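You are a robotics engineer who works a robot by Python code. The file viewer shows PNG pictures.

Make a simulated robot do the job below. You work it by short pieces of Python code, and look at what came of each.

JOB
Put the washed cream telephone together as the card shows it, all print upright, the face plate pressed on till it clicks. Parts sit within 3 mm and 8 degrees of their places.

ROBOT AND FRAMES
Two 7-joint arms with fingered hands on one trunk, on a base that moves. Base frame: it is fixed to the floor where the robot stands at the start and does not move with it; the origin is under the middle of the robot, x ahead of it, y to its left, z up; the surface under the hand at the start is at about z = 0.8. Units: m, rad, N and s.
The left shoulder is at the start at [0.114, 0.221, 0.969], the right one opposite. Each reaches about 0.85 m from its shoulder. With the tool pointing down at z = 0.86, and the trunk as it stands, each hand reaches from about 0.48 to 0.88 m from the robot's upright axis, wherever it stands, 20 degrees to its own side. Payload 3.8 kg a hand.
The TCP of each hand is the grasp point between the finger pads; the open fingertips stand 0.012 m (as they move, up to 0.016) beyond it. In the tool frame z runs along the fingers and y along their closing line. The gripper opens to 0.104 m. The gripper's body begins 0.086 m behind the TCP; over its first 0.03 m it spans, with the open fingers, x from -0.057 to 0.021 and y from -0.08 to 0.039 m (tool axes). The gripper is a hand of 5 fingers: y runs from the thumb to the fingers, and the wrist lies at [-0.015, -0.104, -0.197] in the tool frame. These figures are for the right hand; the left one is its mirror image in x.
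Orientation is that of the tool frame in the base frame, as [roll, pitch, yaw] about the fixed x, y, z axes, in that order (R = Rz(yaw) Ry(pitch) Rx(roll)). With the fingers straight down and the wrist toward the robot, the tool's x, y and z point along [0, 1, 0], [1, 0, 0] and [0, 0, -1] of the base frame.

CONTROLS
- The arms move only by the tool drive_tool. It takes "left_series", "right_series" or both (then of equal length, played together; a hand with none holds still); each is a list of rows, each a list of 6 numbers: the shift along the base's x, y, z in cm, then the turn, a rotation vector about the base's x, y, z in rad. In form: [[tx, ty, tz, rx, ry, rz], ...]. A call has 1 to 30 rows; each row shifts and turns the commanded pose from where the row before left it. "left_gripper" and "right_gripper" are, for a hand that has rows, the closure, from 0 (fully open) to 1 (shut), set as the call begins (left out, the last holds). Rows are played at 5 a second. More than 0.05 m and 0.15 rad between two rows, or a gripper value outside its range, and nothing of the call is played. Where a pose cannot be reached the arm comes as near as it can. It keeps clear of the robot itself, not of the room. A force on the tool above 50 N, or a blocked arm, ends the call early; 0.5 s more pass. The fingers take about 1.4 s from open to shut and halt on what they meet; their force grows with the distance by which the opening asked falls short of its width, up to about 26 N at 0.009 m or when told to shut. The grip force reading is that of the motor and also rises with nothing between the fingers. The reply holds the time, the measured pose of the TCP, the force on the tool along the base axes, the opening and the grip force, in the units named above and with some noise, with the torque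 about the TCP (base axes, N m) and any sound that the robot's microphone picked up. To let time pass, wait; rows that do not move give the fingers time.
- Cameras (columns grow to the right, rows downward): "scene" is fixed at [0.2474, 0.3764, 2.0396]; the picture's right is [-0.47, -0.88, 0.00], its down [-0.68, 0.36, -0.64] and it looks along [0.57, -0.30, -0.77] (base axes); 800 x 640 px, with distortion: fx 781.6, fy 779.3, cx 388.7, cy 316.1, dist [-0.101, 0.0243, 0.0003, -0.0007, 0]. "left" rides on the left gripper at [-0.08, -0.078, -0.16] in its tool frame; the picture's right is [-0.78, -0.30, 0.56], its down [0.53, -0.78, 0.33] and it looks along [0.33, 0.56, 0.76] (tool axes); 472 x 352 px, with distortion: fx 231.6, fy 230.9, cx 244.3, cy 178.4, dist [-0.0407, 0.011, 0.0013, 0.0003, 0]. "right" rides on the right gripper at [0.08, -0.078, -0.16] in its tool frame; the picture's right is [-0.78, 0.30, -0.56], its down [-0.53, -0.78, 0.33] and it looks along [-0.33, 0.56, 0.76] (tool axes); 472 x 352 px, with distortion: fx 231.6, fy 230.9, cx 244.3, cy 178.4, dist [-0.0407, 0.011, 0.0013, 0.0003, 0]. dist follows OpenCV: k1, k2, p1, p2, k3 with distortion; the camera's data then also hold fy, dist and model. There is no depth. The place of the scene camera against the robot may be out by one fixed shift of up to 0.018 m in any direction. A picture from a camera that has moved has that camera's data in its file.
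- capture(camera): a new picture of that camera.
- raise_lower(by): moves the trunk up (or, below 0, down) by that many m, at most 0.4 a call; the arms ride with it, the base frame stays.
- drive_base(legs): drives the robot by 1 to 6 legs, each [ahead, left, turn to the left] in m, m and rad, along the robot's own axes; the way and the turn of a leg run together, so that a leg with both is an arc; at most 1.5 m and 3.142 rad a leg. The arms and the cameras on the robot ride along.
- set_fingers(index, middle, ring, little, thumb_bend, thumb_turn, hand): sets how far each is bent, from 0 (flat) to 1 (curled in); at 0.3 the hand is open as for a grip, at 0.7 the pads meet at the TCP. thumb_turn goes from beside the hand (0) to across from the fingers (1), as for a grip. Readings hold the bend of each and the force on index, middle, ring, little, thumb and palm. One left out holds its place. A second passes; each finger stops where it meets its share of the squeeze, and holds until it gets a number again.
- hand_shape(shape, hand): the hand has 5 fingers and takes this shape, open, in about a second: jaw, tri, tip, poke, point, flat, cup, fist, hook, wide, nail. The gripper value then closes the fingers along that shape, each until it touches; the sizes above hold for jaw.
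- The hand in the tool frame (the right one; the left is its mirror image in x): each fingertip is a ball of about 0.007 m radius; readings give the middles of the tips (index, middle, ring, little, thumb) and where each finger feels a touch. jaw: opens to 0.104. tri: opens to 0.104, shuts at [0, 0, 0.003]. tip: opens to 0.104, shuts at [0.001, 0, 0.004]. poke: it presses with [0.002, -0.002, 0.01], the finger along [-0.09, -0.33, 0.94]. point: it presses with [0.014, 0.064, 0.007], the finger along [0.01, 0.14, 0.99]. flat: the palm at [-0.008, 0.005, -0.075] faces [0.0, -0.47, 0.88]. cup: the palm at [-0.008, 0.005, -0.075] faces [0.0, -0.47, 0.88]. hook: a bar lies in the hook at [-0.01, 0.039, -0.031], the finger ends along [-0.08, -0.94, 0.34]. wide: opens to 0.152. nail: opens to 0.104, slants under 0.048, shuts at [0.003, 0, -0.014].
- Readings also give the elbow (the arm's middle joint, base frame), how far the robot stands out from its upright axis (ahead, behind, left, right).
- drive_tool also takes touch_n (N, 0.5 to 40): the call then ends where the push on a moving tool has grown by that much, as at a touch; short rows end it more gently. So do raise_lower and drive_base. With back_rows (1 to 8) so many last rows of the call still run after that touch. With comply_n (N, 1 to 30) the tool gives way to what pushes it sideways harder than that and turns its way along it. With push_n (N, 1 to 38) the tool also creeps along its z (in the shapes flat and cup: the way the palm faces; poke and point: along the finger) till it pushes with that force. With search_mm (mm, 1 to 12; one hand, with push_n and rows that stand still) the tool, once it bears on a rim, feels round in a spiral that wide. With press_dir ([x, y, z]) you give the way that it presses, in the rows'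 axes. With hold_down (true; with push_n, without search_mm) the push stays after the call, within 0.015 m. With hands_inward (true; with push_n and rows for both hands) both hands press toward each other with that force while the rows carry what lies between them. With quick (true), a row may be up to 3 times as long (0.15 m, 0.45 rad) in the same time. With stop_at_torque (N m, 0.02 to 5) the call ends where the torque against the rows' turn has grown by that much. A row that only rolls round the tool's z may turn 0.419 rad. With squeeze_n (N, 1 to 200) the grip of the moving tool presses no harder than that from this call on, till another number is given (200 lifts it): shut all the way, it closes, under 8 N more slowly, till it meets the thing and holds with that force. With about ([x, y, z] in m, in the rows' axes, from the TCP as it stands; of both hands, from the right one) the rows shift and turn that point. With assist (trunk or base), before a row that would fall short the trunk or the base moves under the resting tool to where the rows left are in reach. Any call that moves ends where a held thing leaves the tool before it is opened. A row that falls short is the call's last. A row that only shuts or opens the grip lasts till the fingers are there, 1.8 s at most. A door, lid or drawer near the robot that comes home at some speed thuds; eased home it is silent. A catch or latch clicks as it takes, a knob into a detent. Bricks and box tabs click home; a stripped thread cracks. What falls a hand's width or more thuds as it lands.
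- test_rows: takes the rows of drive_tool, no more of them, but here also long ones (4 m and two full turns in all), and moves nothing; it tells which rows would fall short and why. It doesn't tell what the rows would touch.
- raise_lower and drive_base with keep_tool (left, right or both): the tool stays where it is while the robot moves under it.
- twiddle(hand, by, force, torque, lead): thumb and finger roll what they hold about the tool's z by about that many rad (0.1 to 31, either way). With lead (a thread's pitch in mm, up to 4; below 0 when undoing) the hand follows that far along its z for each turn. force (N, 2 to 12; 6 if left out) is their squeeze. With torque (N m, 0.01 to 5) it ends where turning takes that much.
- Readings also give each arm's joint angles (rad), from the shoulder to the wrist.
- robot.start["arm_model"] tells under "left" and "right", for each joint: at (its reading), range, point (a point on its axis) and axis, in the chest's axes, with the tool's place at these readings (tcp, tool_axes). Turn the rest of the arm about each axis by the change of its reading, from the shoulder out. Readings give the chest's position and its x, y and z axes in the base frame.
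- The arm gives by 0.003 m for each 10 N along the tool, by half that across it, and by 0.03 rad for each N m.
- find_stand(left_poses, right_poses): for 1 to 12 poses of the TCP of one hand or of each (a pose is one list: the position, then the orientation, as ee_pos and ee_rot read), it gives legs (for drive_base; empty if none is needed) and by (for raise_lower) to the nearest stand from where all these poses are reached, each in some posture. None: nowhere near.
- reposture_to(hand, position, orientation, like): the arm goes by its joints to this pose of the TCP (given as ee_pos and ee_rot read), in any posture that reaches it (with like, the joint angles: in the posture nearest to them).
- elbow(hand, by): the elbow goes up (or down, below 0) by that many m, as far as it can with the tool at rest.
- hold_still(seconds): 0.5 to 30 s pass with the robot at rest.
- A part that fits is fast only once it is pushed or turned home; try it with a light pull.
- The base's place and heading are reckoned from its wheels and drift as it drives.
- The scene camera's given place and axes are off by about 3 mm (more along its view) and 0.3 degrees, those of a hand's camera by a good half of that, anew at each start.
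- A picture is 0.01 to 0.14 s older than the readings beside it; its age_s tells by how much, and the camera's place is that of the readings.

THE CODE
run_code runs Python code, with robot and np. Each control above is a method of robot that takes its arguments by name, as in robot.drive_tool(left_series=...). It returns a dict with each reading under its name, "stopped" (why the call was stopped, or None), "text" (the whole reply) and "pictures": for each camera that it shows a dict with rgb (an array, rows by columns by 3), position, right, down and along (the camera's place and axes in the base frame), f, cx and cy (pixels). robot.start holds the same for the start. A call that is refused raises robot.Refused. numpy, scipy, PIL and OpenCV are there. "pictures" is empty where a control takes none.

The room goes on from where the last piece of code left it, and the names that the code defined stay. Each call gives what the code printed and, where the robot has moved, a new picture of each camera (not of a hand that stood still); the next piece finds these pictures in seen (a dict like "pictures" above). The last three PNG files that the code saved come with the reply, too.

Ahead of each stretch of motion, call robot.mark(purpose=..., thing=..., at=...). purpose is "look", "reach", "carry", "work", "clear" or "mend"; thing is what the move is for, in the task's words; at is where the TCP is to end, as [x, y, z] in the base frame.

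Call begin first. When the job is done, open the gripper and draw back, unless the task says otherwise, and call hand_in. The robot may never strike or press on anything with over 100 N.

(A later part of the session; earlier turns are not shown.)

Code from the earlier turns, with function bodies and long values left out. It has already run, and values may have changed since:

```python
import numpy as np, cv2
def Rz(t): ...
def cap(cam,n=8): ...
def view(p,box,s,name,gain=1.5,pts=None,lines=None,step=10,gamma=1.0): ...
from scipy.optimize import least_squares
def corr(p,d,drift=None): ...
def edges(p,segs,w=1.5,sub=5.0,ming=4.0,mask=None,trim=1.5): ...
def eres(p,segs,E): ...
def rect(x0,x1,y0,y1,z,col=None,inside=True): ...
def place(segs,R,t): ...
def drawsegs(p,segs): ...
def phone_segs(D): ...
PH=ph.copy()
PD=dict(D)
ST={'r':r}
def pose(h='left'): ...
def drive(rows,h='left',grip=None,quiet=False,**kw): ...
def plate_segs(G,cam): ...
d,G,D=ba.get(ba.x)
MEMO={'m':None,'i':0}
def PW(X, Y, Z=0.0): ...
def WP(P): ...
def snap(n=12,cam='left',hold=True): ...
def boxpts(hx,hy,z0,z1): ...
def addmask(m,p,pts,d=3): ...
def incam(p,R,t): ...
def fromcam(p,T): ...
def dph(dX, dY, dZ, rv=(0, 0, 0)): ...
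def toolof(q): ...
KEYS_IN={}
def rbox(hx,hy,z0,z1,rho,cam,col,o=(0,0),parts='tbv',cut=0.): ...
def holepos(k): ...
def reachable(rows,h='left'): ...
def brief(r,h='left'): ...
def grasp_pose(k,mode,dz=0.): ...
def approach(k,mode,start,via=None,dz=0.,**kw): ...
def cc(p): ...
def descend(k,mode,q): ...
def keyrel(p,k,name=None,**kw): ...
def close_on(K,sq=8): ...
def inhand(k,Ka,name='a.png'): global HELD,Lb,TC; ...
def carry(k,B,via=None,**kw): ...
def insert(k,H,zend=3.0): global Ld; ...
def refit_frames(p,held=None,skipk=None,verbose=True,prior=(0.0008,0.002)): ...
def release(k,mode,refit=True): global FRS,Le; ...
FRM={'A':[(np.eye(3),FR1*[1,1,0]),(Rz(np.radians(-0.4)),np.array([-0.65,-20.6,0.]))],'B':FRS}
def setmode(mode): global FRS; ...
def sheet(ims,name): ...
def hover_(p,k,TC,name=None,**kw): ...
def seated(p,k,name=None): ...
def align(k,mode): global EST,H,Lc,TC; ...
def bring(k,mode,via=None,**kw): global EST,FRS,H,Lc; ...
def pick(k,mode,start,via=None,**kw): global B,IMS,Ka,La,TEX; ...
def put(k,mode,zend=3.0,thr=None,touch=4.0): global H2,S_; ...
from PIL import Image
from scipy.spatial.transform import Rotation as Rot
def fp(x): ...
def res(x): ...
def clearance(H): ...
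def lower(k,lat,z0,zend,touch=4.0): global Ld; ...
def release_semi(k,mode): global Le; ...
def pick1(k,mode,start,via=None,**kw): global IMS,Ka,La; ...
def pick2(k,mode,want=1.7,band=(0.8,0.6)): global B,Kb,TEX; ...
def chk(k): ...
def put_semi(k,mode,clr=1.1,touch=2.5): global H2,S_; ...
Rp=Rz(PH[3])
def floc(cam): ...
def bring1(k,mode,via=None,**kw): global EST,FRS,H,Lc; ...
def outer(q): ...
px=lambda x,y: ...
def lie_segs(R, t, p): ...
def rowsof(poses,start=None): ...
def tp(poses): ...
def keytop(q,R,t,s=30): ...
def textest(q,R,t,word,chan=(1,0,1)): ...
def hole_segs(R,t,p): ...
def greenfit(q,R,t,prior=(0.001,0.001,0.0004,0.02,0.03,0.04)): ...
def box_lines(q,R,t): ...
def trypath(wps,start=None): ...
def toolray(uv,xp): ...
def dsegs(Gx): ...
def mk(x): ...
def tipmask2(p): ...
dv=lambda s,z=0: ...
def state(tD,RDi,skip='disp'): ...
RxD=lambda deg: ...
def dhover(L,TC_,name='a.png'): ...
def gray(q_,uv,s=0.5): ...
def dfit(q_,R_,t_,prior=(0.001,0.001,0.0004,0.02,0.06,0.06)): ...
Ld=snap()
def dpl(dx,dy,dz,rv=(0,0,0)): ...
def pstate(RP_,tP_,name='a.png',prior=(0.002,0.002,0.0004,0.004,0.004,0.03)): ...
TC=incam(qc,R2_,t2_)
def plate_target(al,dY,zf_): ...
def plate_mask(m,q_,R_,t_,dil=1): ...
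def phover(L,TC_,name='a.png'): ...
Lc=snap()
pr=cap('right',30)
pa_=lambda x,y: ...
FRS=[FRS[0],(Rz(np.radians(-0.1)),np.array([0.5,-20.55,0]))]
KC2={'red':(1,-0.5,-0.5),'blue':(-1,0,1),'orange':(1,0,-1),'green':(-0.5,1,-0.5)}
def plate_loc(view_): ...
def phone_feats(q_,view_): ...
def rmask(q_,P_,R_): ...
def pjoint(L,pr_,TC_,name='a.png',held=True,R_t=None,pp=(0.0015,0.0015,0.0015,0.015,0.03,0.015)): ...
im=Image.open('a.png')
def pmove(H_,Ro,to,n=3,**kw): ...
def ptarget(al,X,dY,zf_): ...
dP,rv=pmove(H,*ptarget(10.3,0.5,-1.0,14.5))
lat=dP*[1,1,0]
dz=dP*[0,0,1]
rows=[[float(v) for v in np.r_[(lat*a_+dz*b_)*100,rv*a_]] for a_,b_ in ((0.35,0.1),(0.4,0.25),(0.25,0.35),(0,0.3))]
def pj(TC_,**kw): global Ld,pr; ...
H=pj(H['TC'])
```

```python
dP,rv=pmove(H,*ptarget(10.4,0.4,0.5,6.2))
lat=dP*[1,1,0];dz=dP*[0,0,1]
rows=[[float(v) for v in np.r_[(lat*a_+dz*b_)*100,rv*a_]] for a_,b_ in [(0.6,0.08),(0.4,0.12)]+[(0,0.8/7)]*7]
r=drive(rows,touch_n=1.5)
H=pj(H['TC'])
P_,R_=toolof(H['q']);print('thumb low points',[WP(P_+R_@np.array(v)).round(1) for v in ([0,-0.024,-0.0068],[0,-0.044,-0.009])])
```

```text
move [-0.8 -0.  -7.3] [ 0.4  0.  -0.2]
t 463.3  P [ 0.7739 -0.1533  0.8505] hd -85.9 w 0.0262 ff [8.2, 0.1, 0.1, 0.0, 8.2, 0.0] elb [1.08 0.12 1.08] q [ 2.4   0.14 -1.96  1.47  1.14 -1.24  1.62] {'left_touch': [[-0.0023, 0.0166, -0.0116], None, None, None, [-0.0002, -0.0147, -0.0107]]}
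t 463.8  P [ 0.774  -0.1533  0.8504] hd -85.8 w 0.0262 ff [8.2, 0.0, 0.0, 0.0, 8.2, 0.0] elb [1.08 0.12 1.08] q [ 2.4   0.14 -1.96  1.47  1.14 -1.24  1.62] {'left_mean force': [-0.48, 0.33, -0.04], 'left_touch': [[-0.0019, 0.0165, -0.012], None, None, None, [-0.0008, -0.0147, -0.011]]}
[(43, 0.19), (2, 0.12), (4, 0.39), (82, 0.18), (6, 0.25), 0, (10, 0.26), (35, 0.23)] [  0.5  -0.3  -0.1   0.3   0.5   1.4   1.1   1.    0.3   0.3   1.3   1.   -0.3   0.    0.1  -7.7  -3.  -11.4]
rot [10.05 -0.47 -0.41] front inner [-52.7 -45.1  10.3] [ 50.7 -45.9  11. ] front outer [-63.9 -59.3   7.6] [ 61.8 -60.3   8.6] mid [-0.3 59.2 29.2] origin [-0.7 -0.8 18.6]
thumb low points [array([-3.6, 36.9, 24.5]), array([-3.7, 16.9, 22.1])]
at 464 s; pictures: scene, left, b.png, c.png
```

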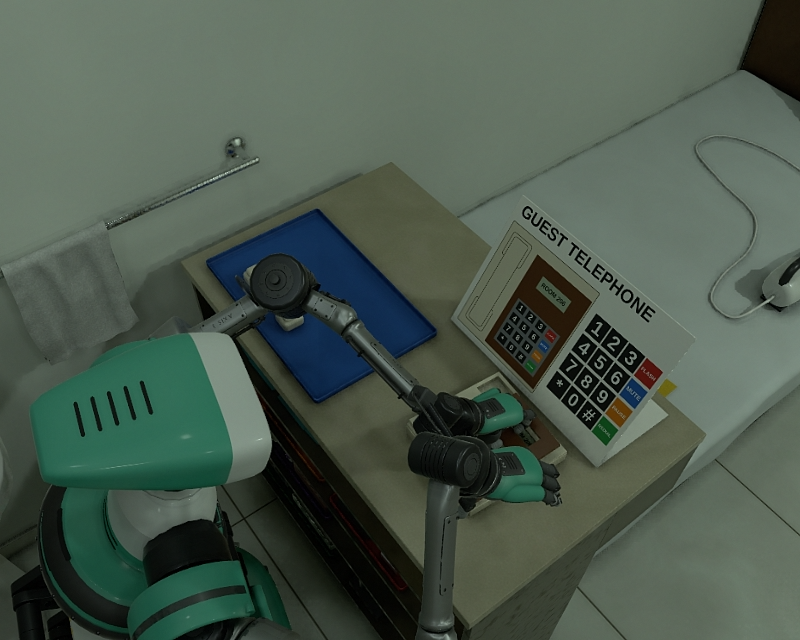

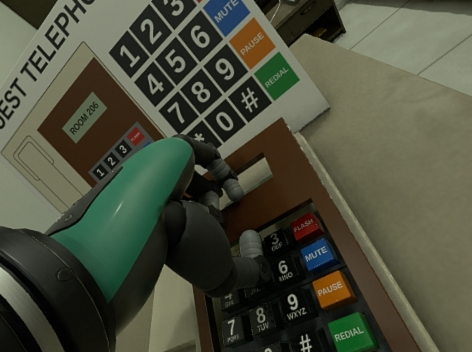

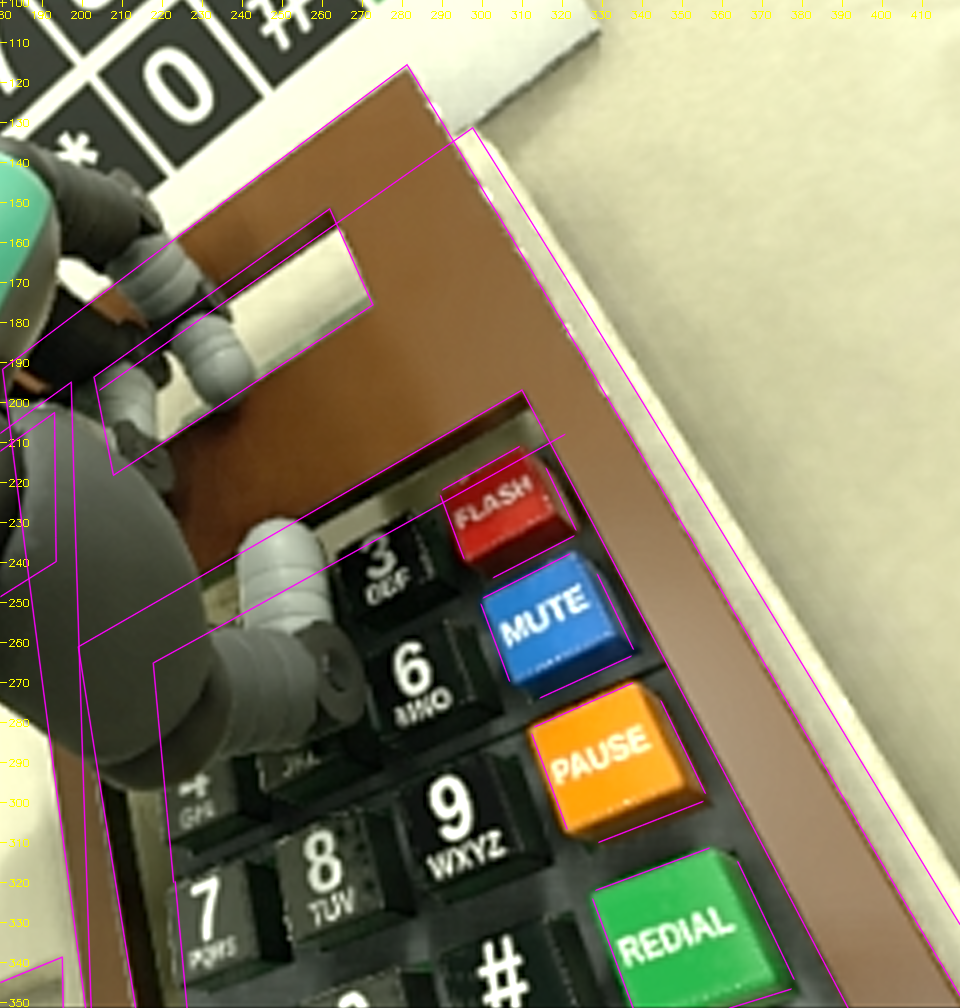

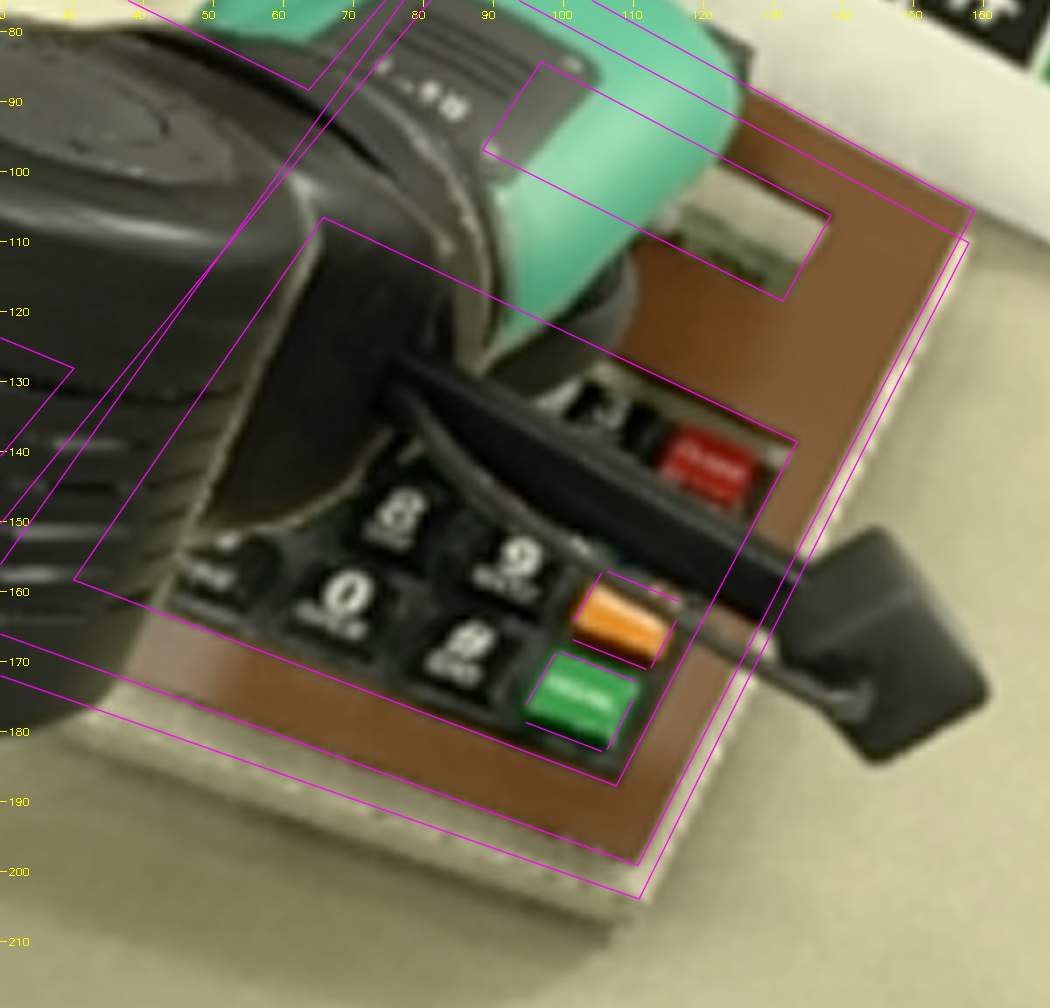

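```python
dP,rv=pmove(H,*ptarget(10.9,0.35,0.7,6.3))
lat=dP*[1,1,0];dz=dP*[0,0,1]
rows=[[float(v) for v in np.r_[(lat*a_+dz*b_)*100,rv*c_]] for a_,b_,c_ in [(0.5,0.2,0.2),(0.5,0.3,0.3),(0,0.25,0.25),(0,0.25,0.25)]]
r=drive(rows,touch_n=1.5)
H=pj(H['TC'])
P_,R_=toolof(H['q']);print('thumb low points',[WP(P_+R_@np.array(v)).round(1) for v in ([0,-0.024,-0.0068],[0,-0.044,-0.009])])
```

```text
move [0.6 0.3 0. ] [0.9 0.4 0.5]
t 464.8  P [ 0.7722 -0.1557  0.8488] hd -85.9 w 0.0262 ff [8.3, 0.0, 0.1, 0.1, 9.0, 0.0] elb [1.08 0.11 1.08] q [ 2.4   0.13 -1.96  1.47  1.13 -1.24  1.62] {'left_touch': [[-0.0018, 0.0161, -0.0116], None, None, None, [0.0012, -0.015, -0.0093]]}
t 465.4  P [ 0.7723 -0.1557  0.8487] hd -85.9 w 0.0262 ff [8.3, 0.1, 0.1, 0.0, 9.0, 0.0] elb [1.07 0.11 1.08] q [ 2.4   0.13 -1.96  1.47  1.13 -1.24  1.62] {'left_mean force': [-0.39, -0.24, 0.1], 'left_touch': [[-0.0015, 0.0164, -0.0125], None, None, None, [0.0009, -0.0157, -0.0109]]}
[(49, 0.27), (1, 0.2), (4, 0.44), (82, 0.2), (5, 0.29), 0, (14, 0.28), (33, 0.21)] [ -0.1   0.3   0.1   0.3   0.8   1.4   1.3   0.9   0.1   0.9   1.3   0.6  -0.1   0.2   0.1 -16.6 -18.1  -8.9]
rot [ 9.84 -0.79 -0.93] front inner [-52.6 -43.2   9.6] [ 50.8 -45.   10.8] front outer [-63.9 -57.3   7. ] [ 61.7 -59.4   8.5] mid [ 0.7 60.7 28.4] origin [-0.2  0.6 18. ]
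thumb low points [array([-2.6, 38.4, 23.4]), array([-2.7, 18.4, 20.7])]
at 465 s; pictures: scene, b.png, c.png
```

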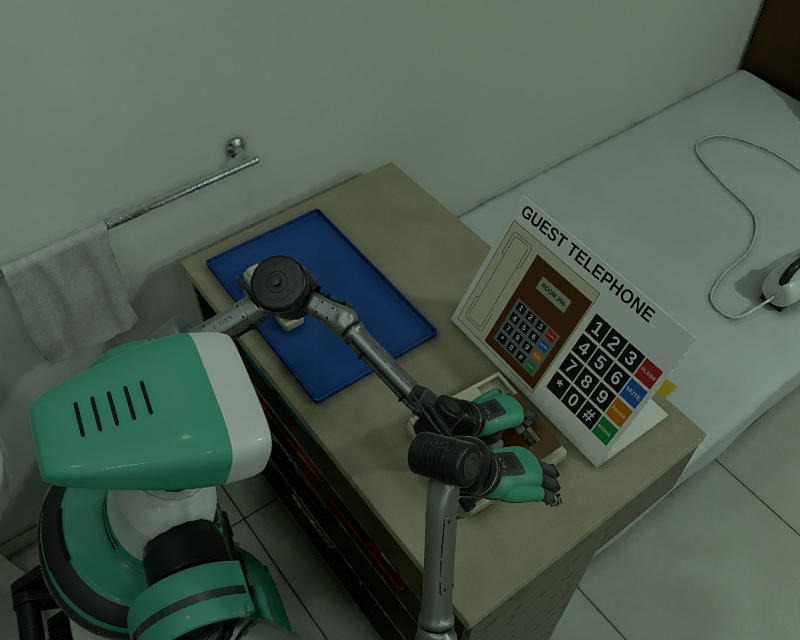

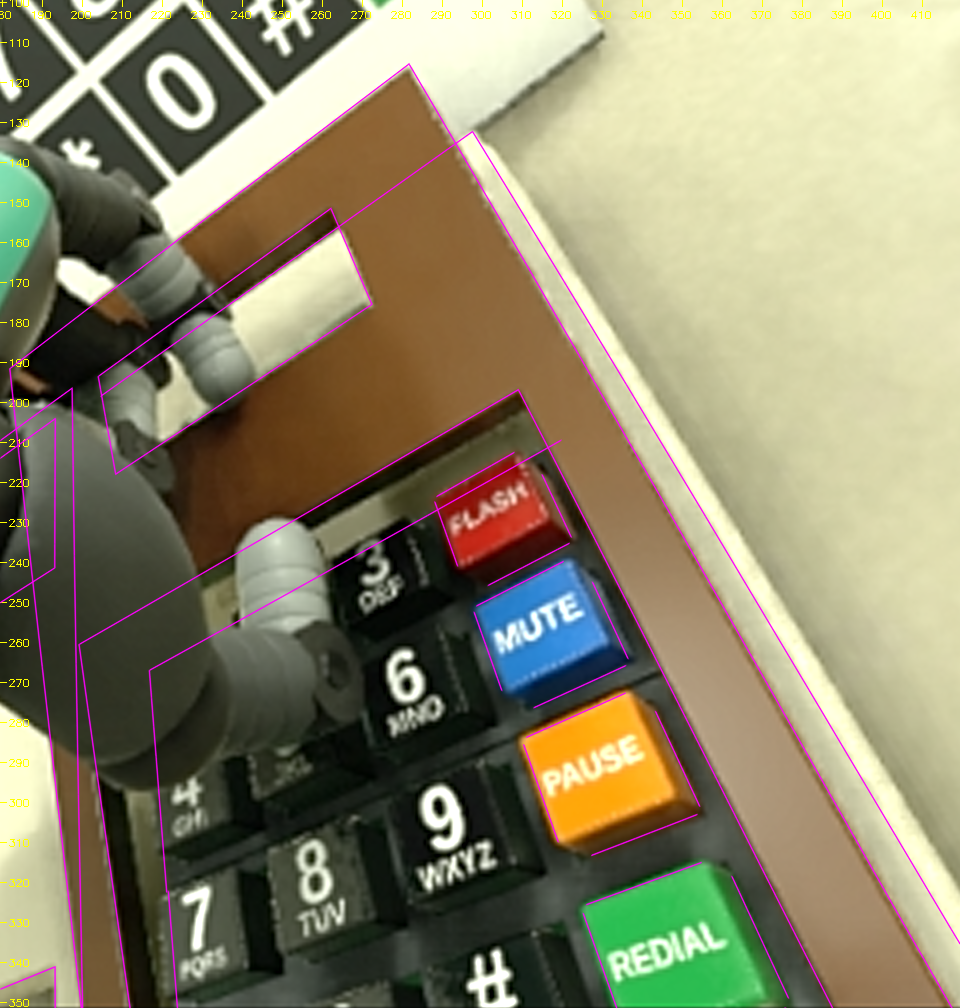

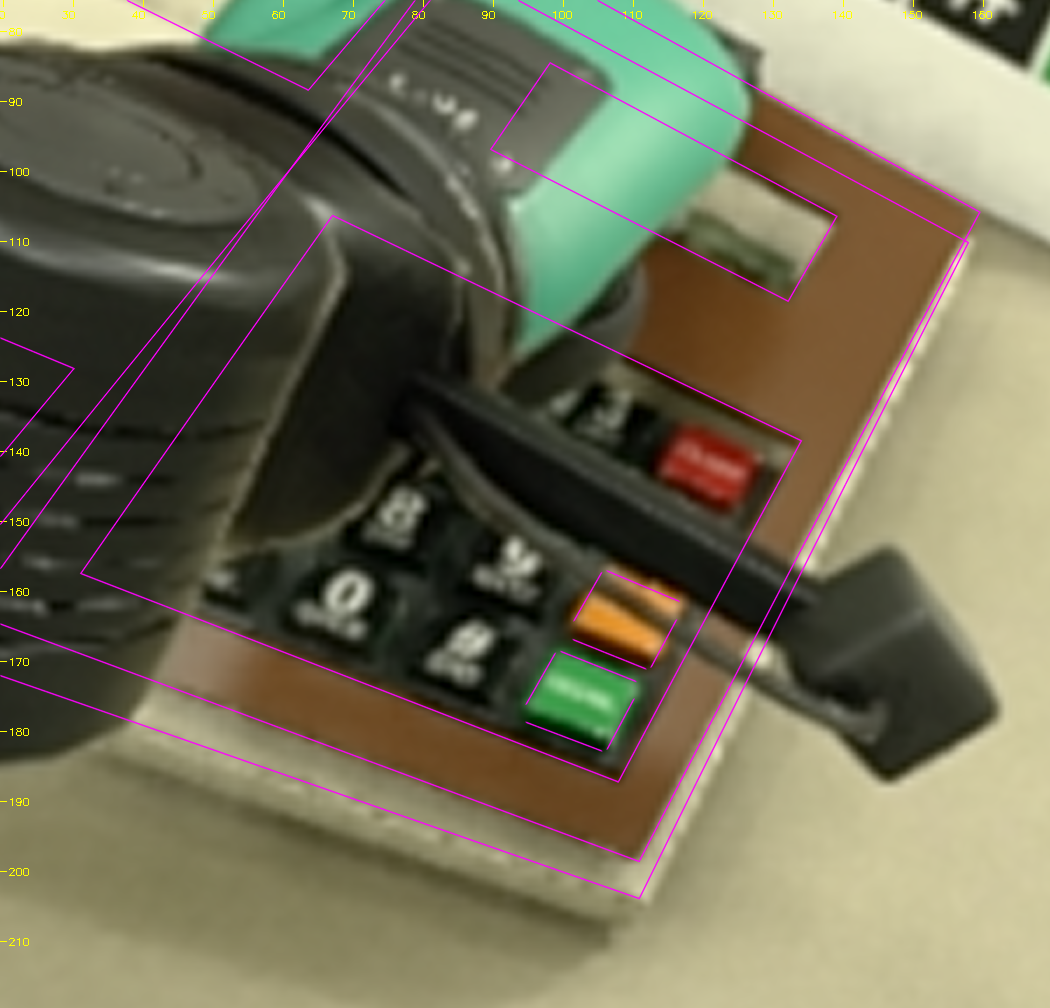

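```python
print(H.keys())
r_=pj(H['TC'])
```

```text
dict_keys(['q', 'qr', 'R', 't', 'rv', 'TC', 'W'])
t 465.9  P [ 0.7723 -0.1557  0.8487] hd -85.9 w 0.0262 ff [8.3, 0.0, 0.1, 0.0, 8.9, 0.0] elb [1.07 0.11 1.08] q [ 2.4   0.13 -1.96  1.47  1.13 -1.24  1.62] {'left_mean force': [-0.68, 0.32, -0.02], 'left_touch': [[-0.0021, 0.0162, -0.011], None, None, None, [0.0006, -0.0154, -0.0101]]}
[(49, 0.24), (1, 0.32), (4, 0.47), (82, 0.19), (5, 0.33), 0, (14, 0.31), (33, 0.2)] [-0.1  0.3  0.1  0.2  0.9  1.4  1.4  0.9  0.2  0.7  1.4  0.8  0.  -0.   0.1 -1.4 -1.8  0.6]
rot [ 9.76 -0.9  -0.91] front inner [-52.5 -43.3   9.7] [ 50.9 -45.1  11.2] front outer [-63.9 -57.4   7.1] [ 61.8 -59.5   8.9] mid [ 0.7 60.6 28.5] origin [-0.2  0.5 18.1]
at 466 s; pictures: scene, b.png, c.png
```

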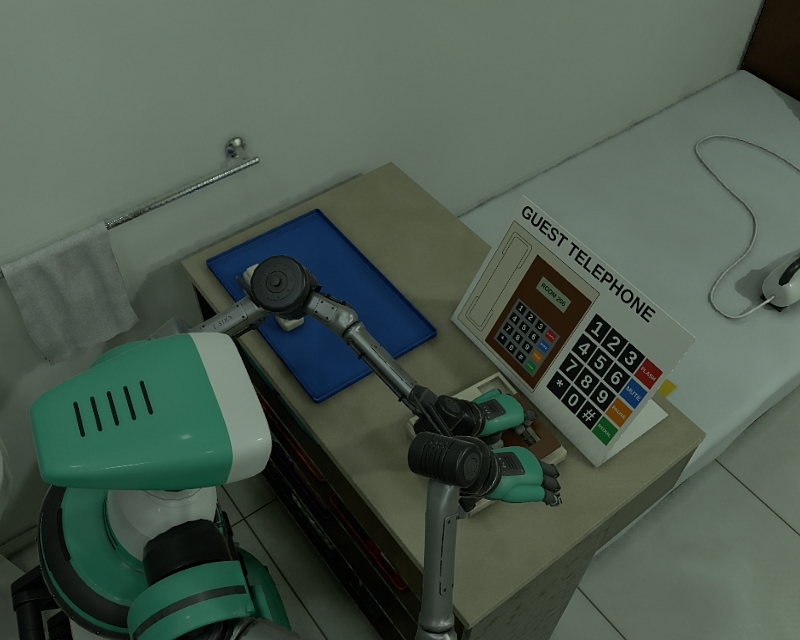

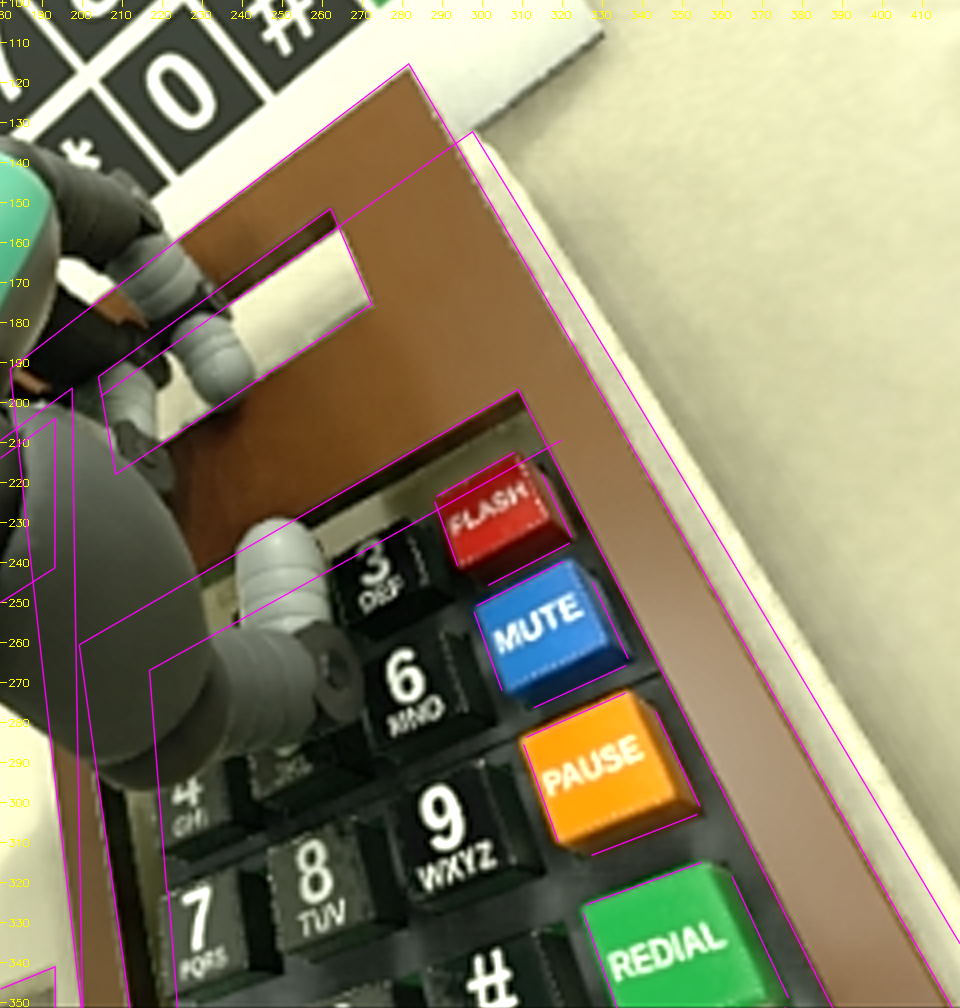

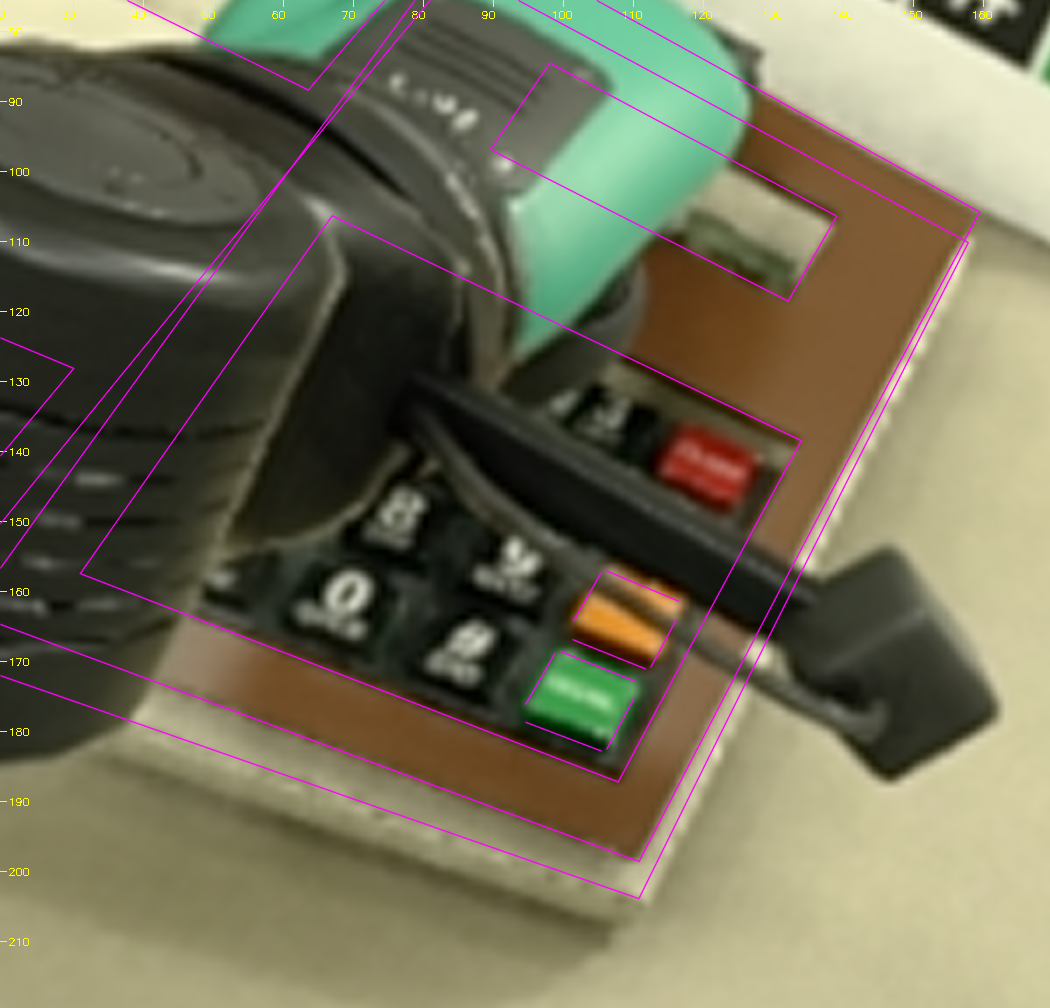

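```python
H=r_
Ro,to=ptarget(10,0.6,0.7,10.5)
dP,rv=pmove(H,Ro,to)
# keep the roll about the pinch as is: only yaw and shift
rvp=rv@Rp; print(np.degrees(rvp))
robot.mark(purpose='carry',thing='face plate',at=[float(v) for v in pose()[0]+dP])
d=(dP@Rp*1000); 
rows=[dph(0,0,d[2]*0.7,(0,0,0)),dph(d[0]/2,d[1]/2,d[2]*0.3,np.degrees(rvp)*[0,0.25,0.5]),dph(d[0]/2,d[1]/2,0,np.degrees(rvp)*[0,0.25,0.5])]
print(np.round(rows,3))
drive(rows)
H=pj(H['TC'])
```

```text
move [-0.2 -0.8  3.1] [0.2 0.8 1. ]
[0.2352 0.8121 0.9788]
[[ 0.     0.     0.215  0.     0.     0.   ]
 [ 0.009  0.042  0.092  0.    -0.004  0.009]
 [ 0.009  0.042  0.     0.    -0.004  0.009]]
t 466.9  P [ 0.7738 -0.1546  0.8503] hd -84.9 w 0.0262 ff [8.4, 0.0, 0.0, 0.0, 8.4, 0.0] elb [1.07 0.11 1.08] q [ 2.4   0.12 -1.96  1.46  1.13 -1.27  1.63] {'left_touch': [[-0.0022, 0.0158, -0.0121], None, None, None, [0.0013, -0.0153, -0.0101]]}
t 467.4  P [ 0.7739 -0.1546  0.8504] hd -84.9 w 0.0262 ff [8.4, 0.0, 0.0, 0.0, 8.4, 0.0] elb [1.07 0.11 1.08] q [ 2.4   0.12 -1.96  1.46  1.13 -1.27  1.63] {'left_mean force': [0.08, -0.04, -0.21], 'left_touch': [[-0.0012, 0.0162, -0.0122], None, None, None, [0.001, -0.015, -0.0096]]}
[(46, 0.25), (1, 0.14), (7, 0.32), (84, 0.2), (5, 0.26), 0, (14, 0.18), (31, 0.18)] [  0.2  -0.2  -0.3   0.5   0.9   1.4   1.4   1.1  -0.2   0.5   1.    1.   -0.1   0.1  -0.1   2.6  18.4 -12.7]
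rot [10.23  0.74 -0.45] front inner [-52.6 -45.2  12.6] [ 50.8 -45.9  11.2] front outer [-63.9 -59.3  10.2] [ 61.8 -60.2   8.5] mid [ 0.1 59.2 30.8] origin [-0.5 -0.9 20. ]
at 467 s; pictures: scene, b.png, c.png
```

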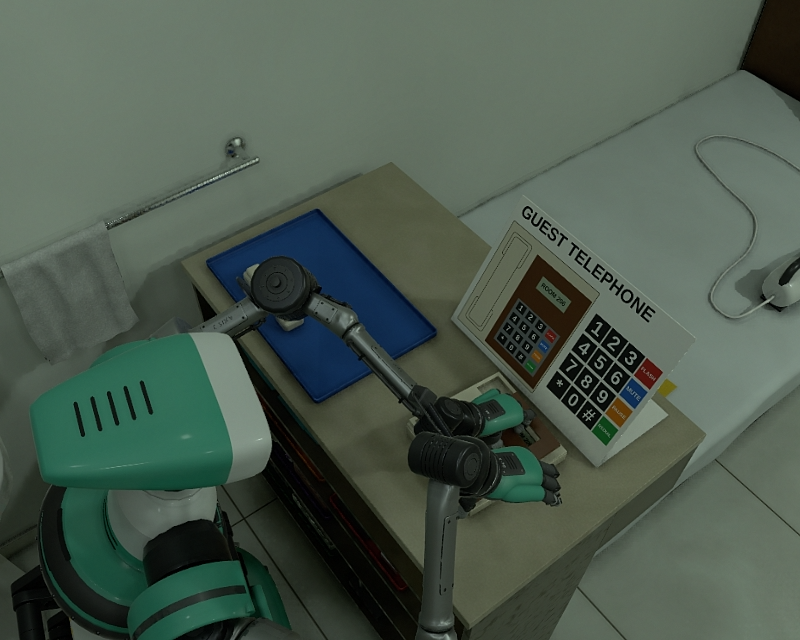

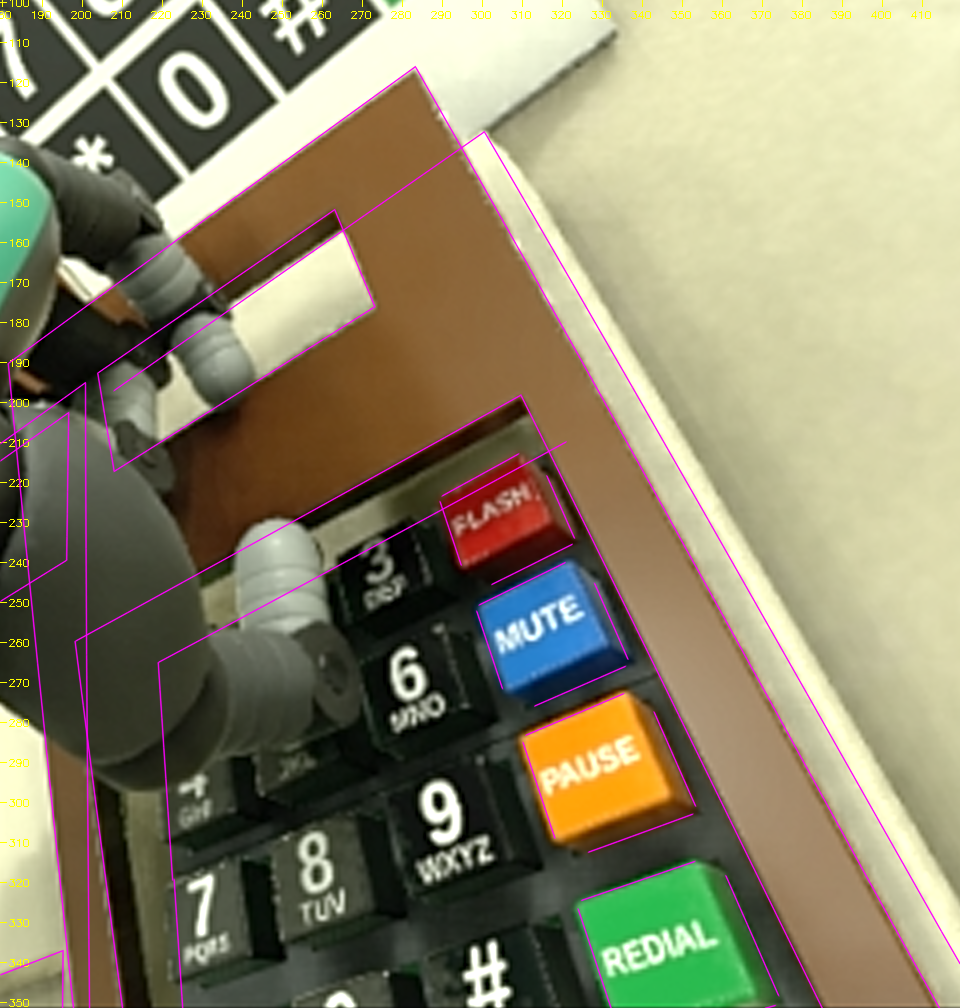

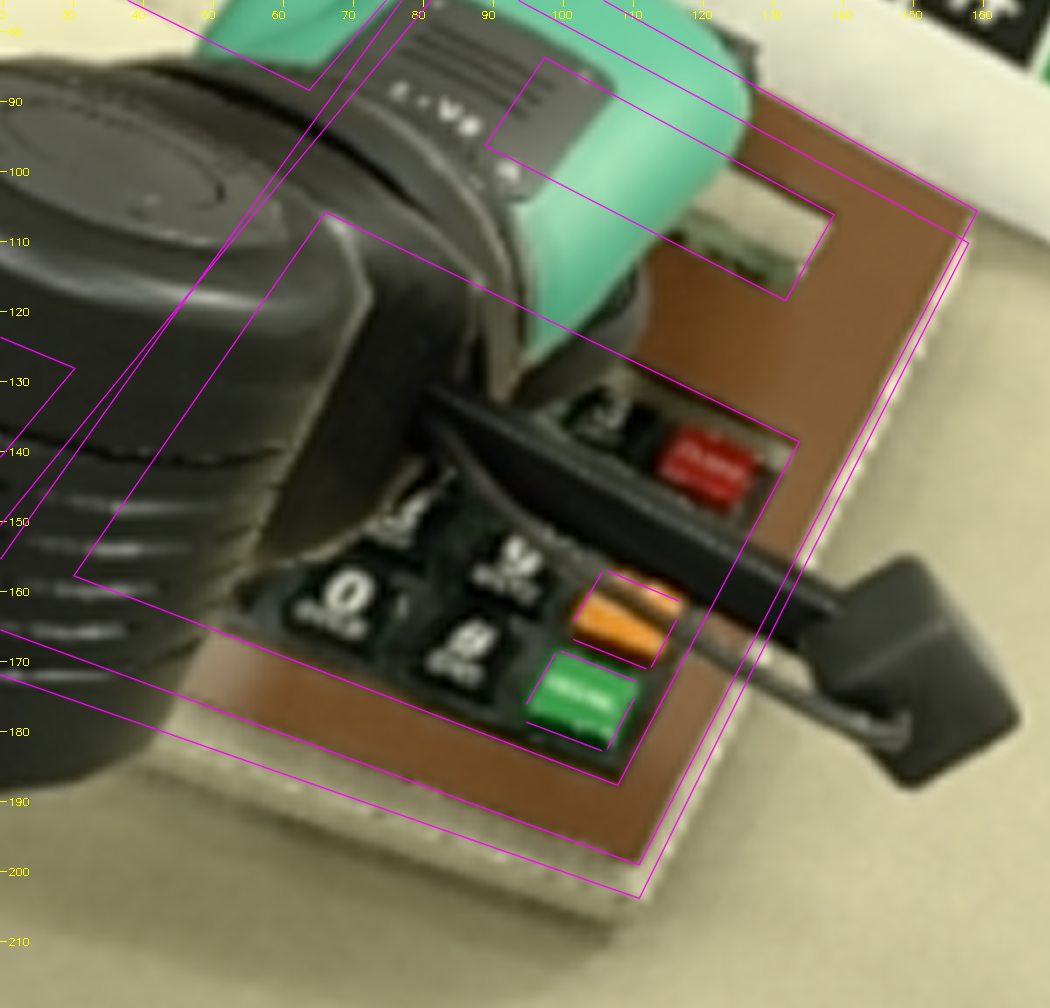

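```python
robot.mark(purpose='carry',thing='face plate',at=[float(v) for v in pose()[0]+Rp@np.array([0.8,1.5,2.8])/1000])
drive([dph(0,0.3,2.0),dph(0.8,1.2,0.8)])
H=pj(H['TC'])
```

```text
t 468.1  P [ 0.7705 -0.1562  0.8537] hd -84.9 w 0.0262 ff [8.3, 0.1, 0.0, 0.0, 8.4, 0.0] elb [1.07 0.12 1.09] q [ 2.4   0.11 -1.95  1.45  1.14 -1.27  1.62] {'left_touch': [[-0.0026, 0.0162, -0.0117], None, None, None, [0.0008, -0.0143, -0.0093]]}
t 468.6  P [ 0.7706 -0.1562  0.8537] hd -84.9 w 0.0262 ff [8.4, 0.1, 0.0, 0.0, 8.4, 0.1] elb [1.07 0.12 1.09] q [ 2.4   0.11 -1.96  1.45  1.14 -1.27  1.62] {'left_mean force': [-0.16, 0.18, -0.76], 'left_touch': [[-0.0021, 0.016, -0.0118], None, None, None, [0.0007, -0.0153, -0.0098]]}
[(43, 0.27), (1, 0.54), (9, 0.23), (82, 0.18), (6, 0.23), 0, (12, 0.21), (32, 0.12)] [-0.4 -0.1 -0.7  0.7  1.1  0.9  1.4  1.2 -0.4  0.9  1.   0.3 -0.1 -0.  -0.1  0.7 12.7  0.3]
rot [10.25  1.51 -0.41] front inner [-51.5 -44.1  16.2] [ 51.9 -44.6  13.4] front outer [-62.7 -58.3  14. ] [ 62.9 -58.9  10.6] mid [ 1.2 60.4 33.8] origin [ 0.7  0.4 22.9]
at 469 s; pictures: scene, left, b.png, c.png
```

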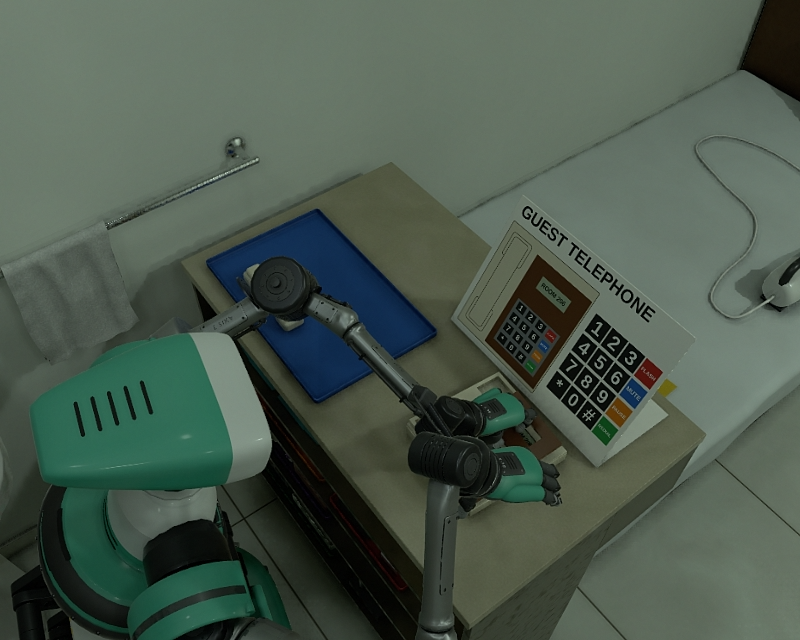

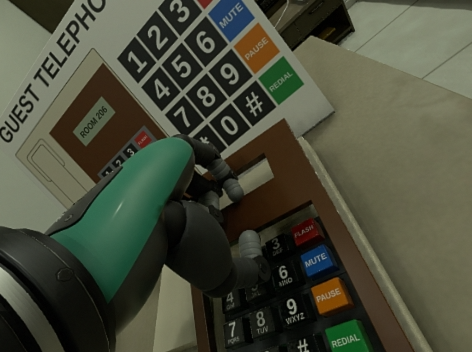

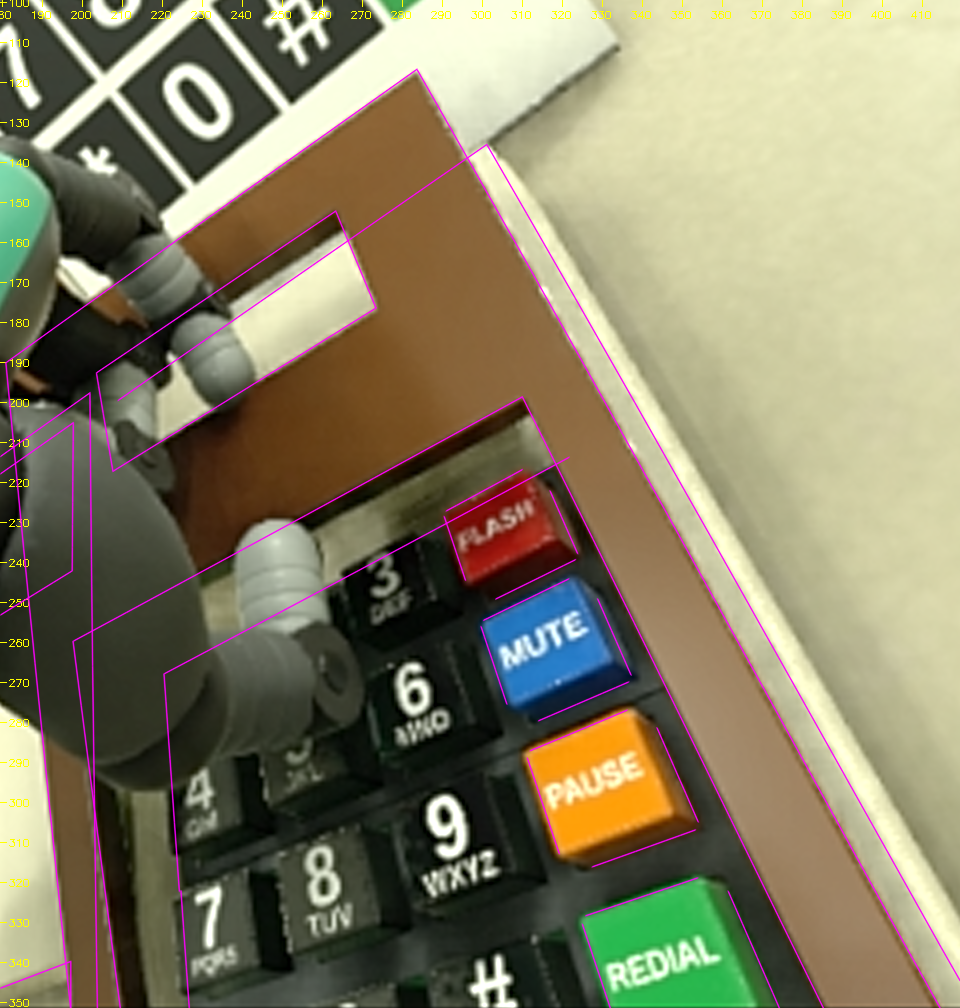

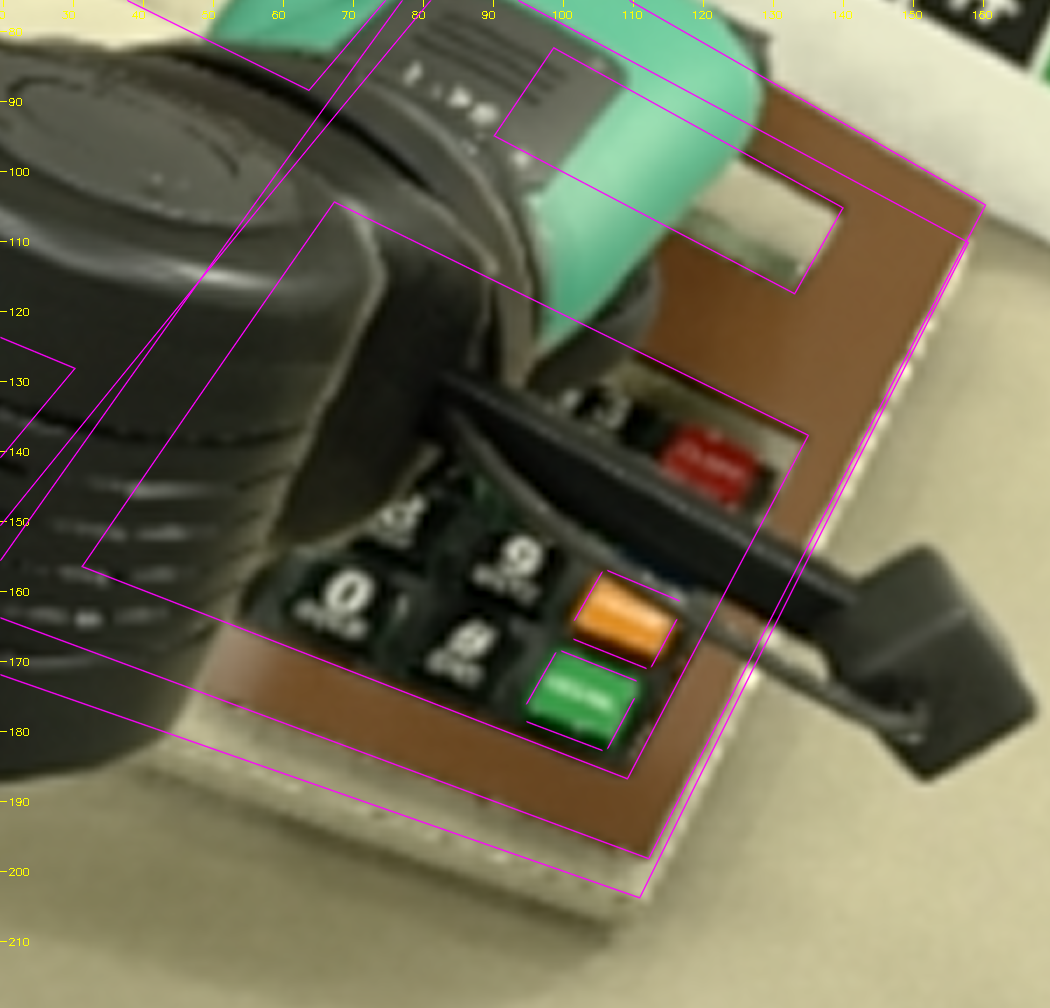

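```python
robot.mark(purpose='carry',thing='face plate',at=[float(v) for v in pose()[0]+Rp@np.array([0,0,-5.5])/1000])
drive([dph(0.0,0.1,-2.0,(0,-0.2,0.2)),dph(0,0.1,-2.0,(0,-0.2,0.1)),dph(0,0,-1.3)])
H=pj(H['TC'])
```

```text
t 469.5  P [ 0.7722 -0.1546  0.8487] hd -84.8 w 0.0258 ff [7.4, 0.0, 0.0, 0.0, 7.5, 0.0] elb [1.07 0.12 1.08] q [ 2.39  0.12 -1.96  1.46  1.13 -1.26  1.63] {'left_touch': [[-0.0027, 0.0158, -0.0115], None, None, None, [0.0001, -0.015, -0.01]]}
t 470.0  P [ 0.7721 -0.1545  0.8486] hd -84.8 w 0.0258 ff [7.4, 0.0, 0.1, 0.0, 7.5, 0.1] elb [1.07 0.12 1.08] q [ 2.39  0.12 -1.96  1.46  1.13 -1.26  1.63] {'left_mean force': [0.01, 0.18, 0.1], 'left_touch': [[-0.0026, 0.0163, -0.0122], None, None, None, [-0.0001, -0.0153, -0.0104]]}
[(47, 0.22), (2, 0.14), (5, 0.15), (75, 0.12), (5, 0.11), 0, (14, 0.36), (32, 0.24)] [ -0.2  -0.2  -0.4   0.1   1.    1.4   1.8   1.4  -0.2   1.4   1.8  -0.1   0.5  -1.1   2.1 -11.4  -5.7  13. ]
rot [9.28 0.69 0.29] front inner [-50.  -46.6  14.1] [ 53.4 -45.9  12.9] front outer [-61.1 -60.9  11.9] [ 64.6 -60.1  10.5] mid [ 1.3 58.8 30.7] origin [ 1.5 -1.4 20.8]
at 470 s; pictures: scene, left, b.png, c.png
```

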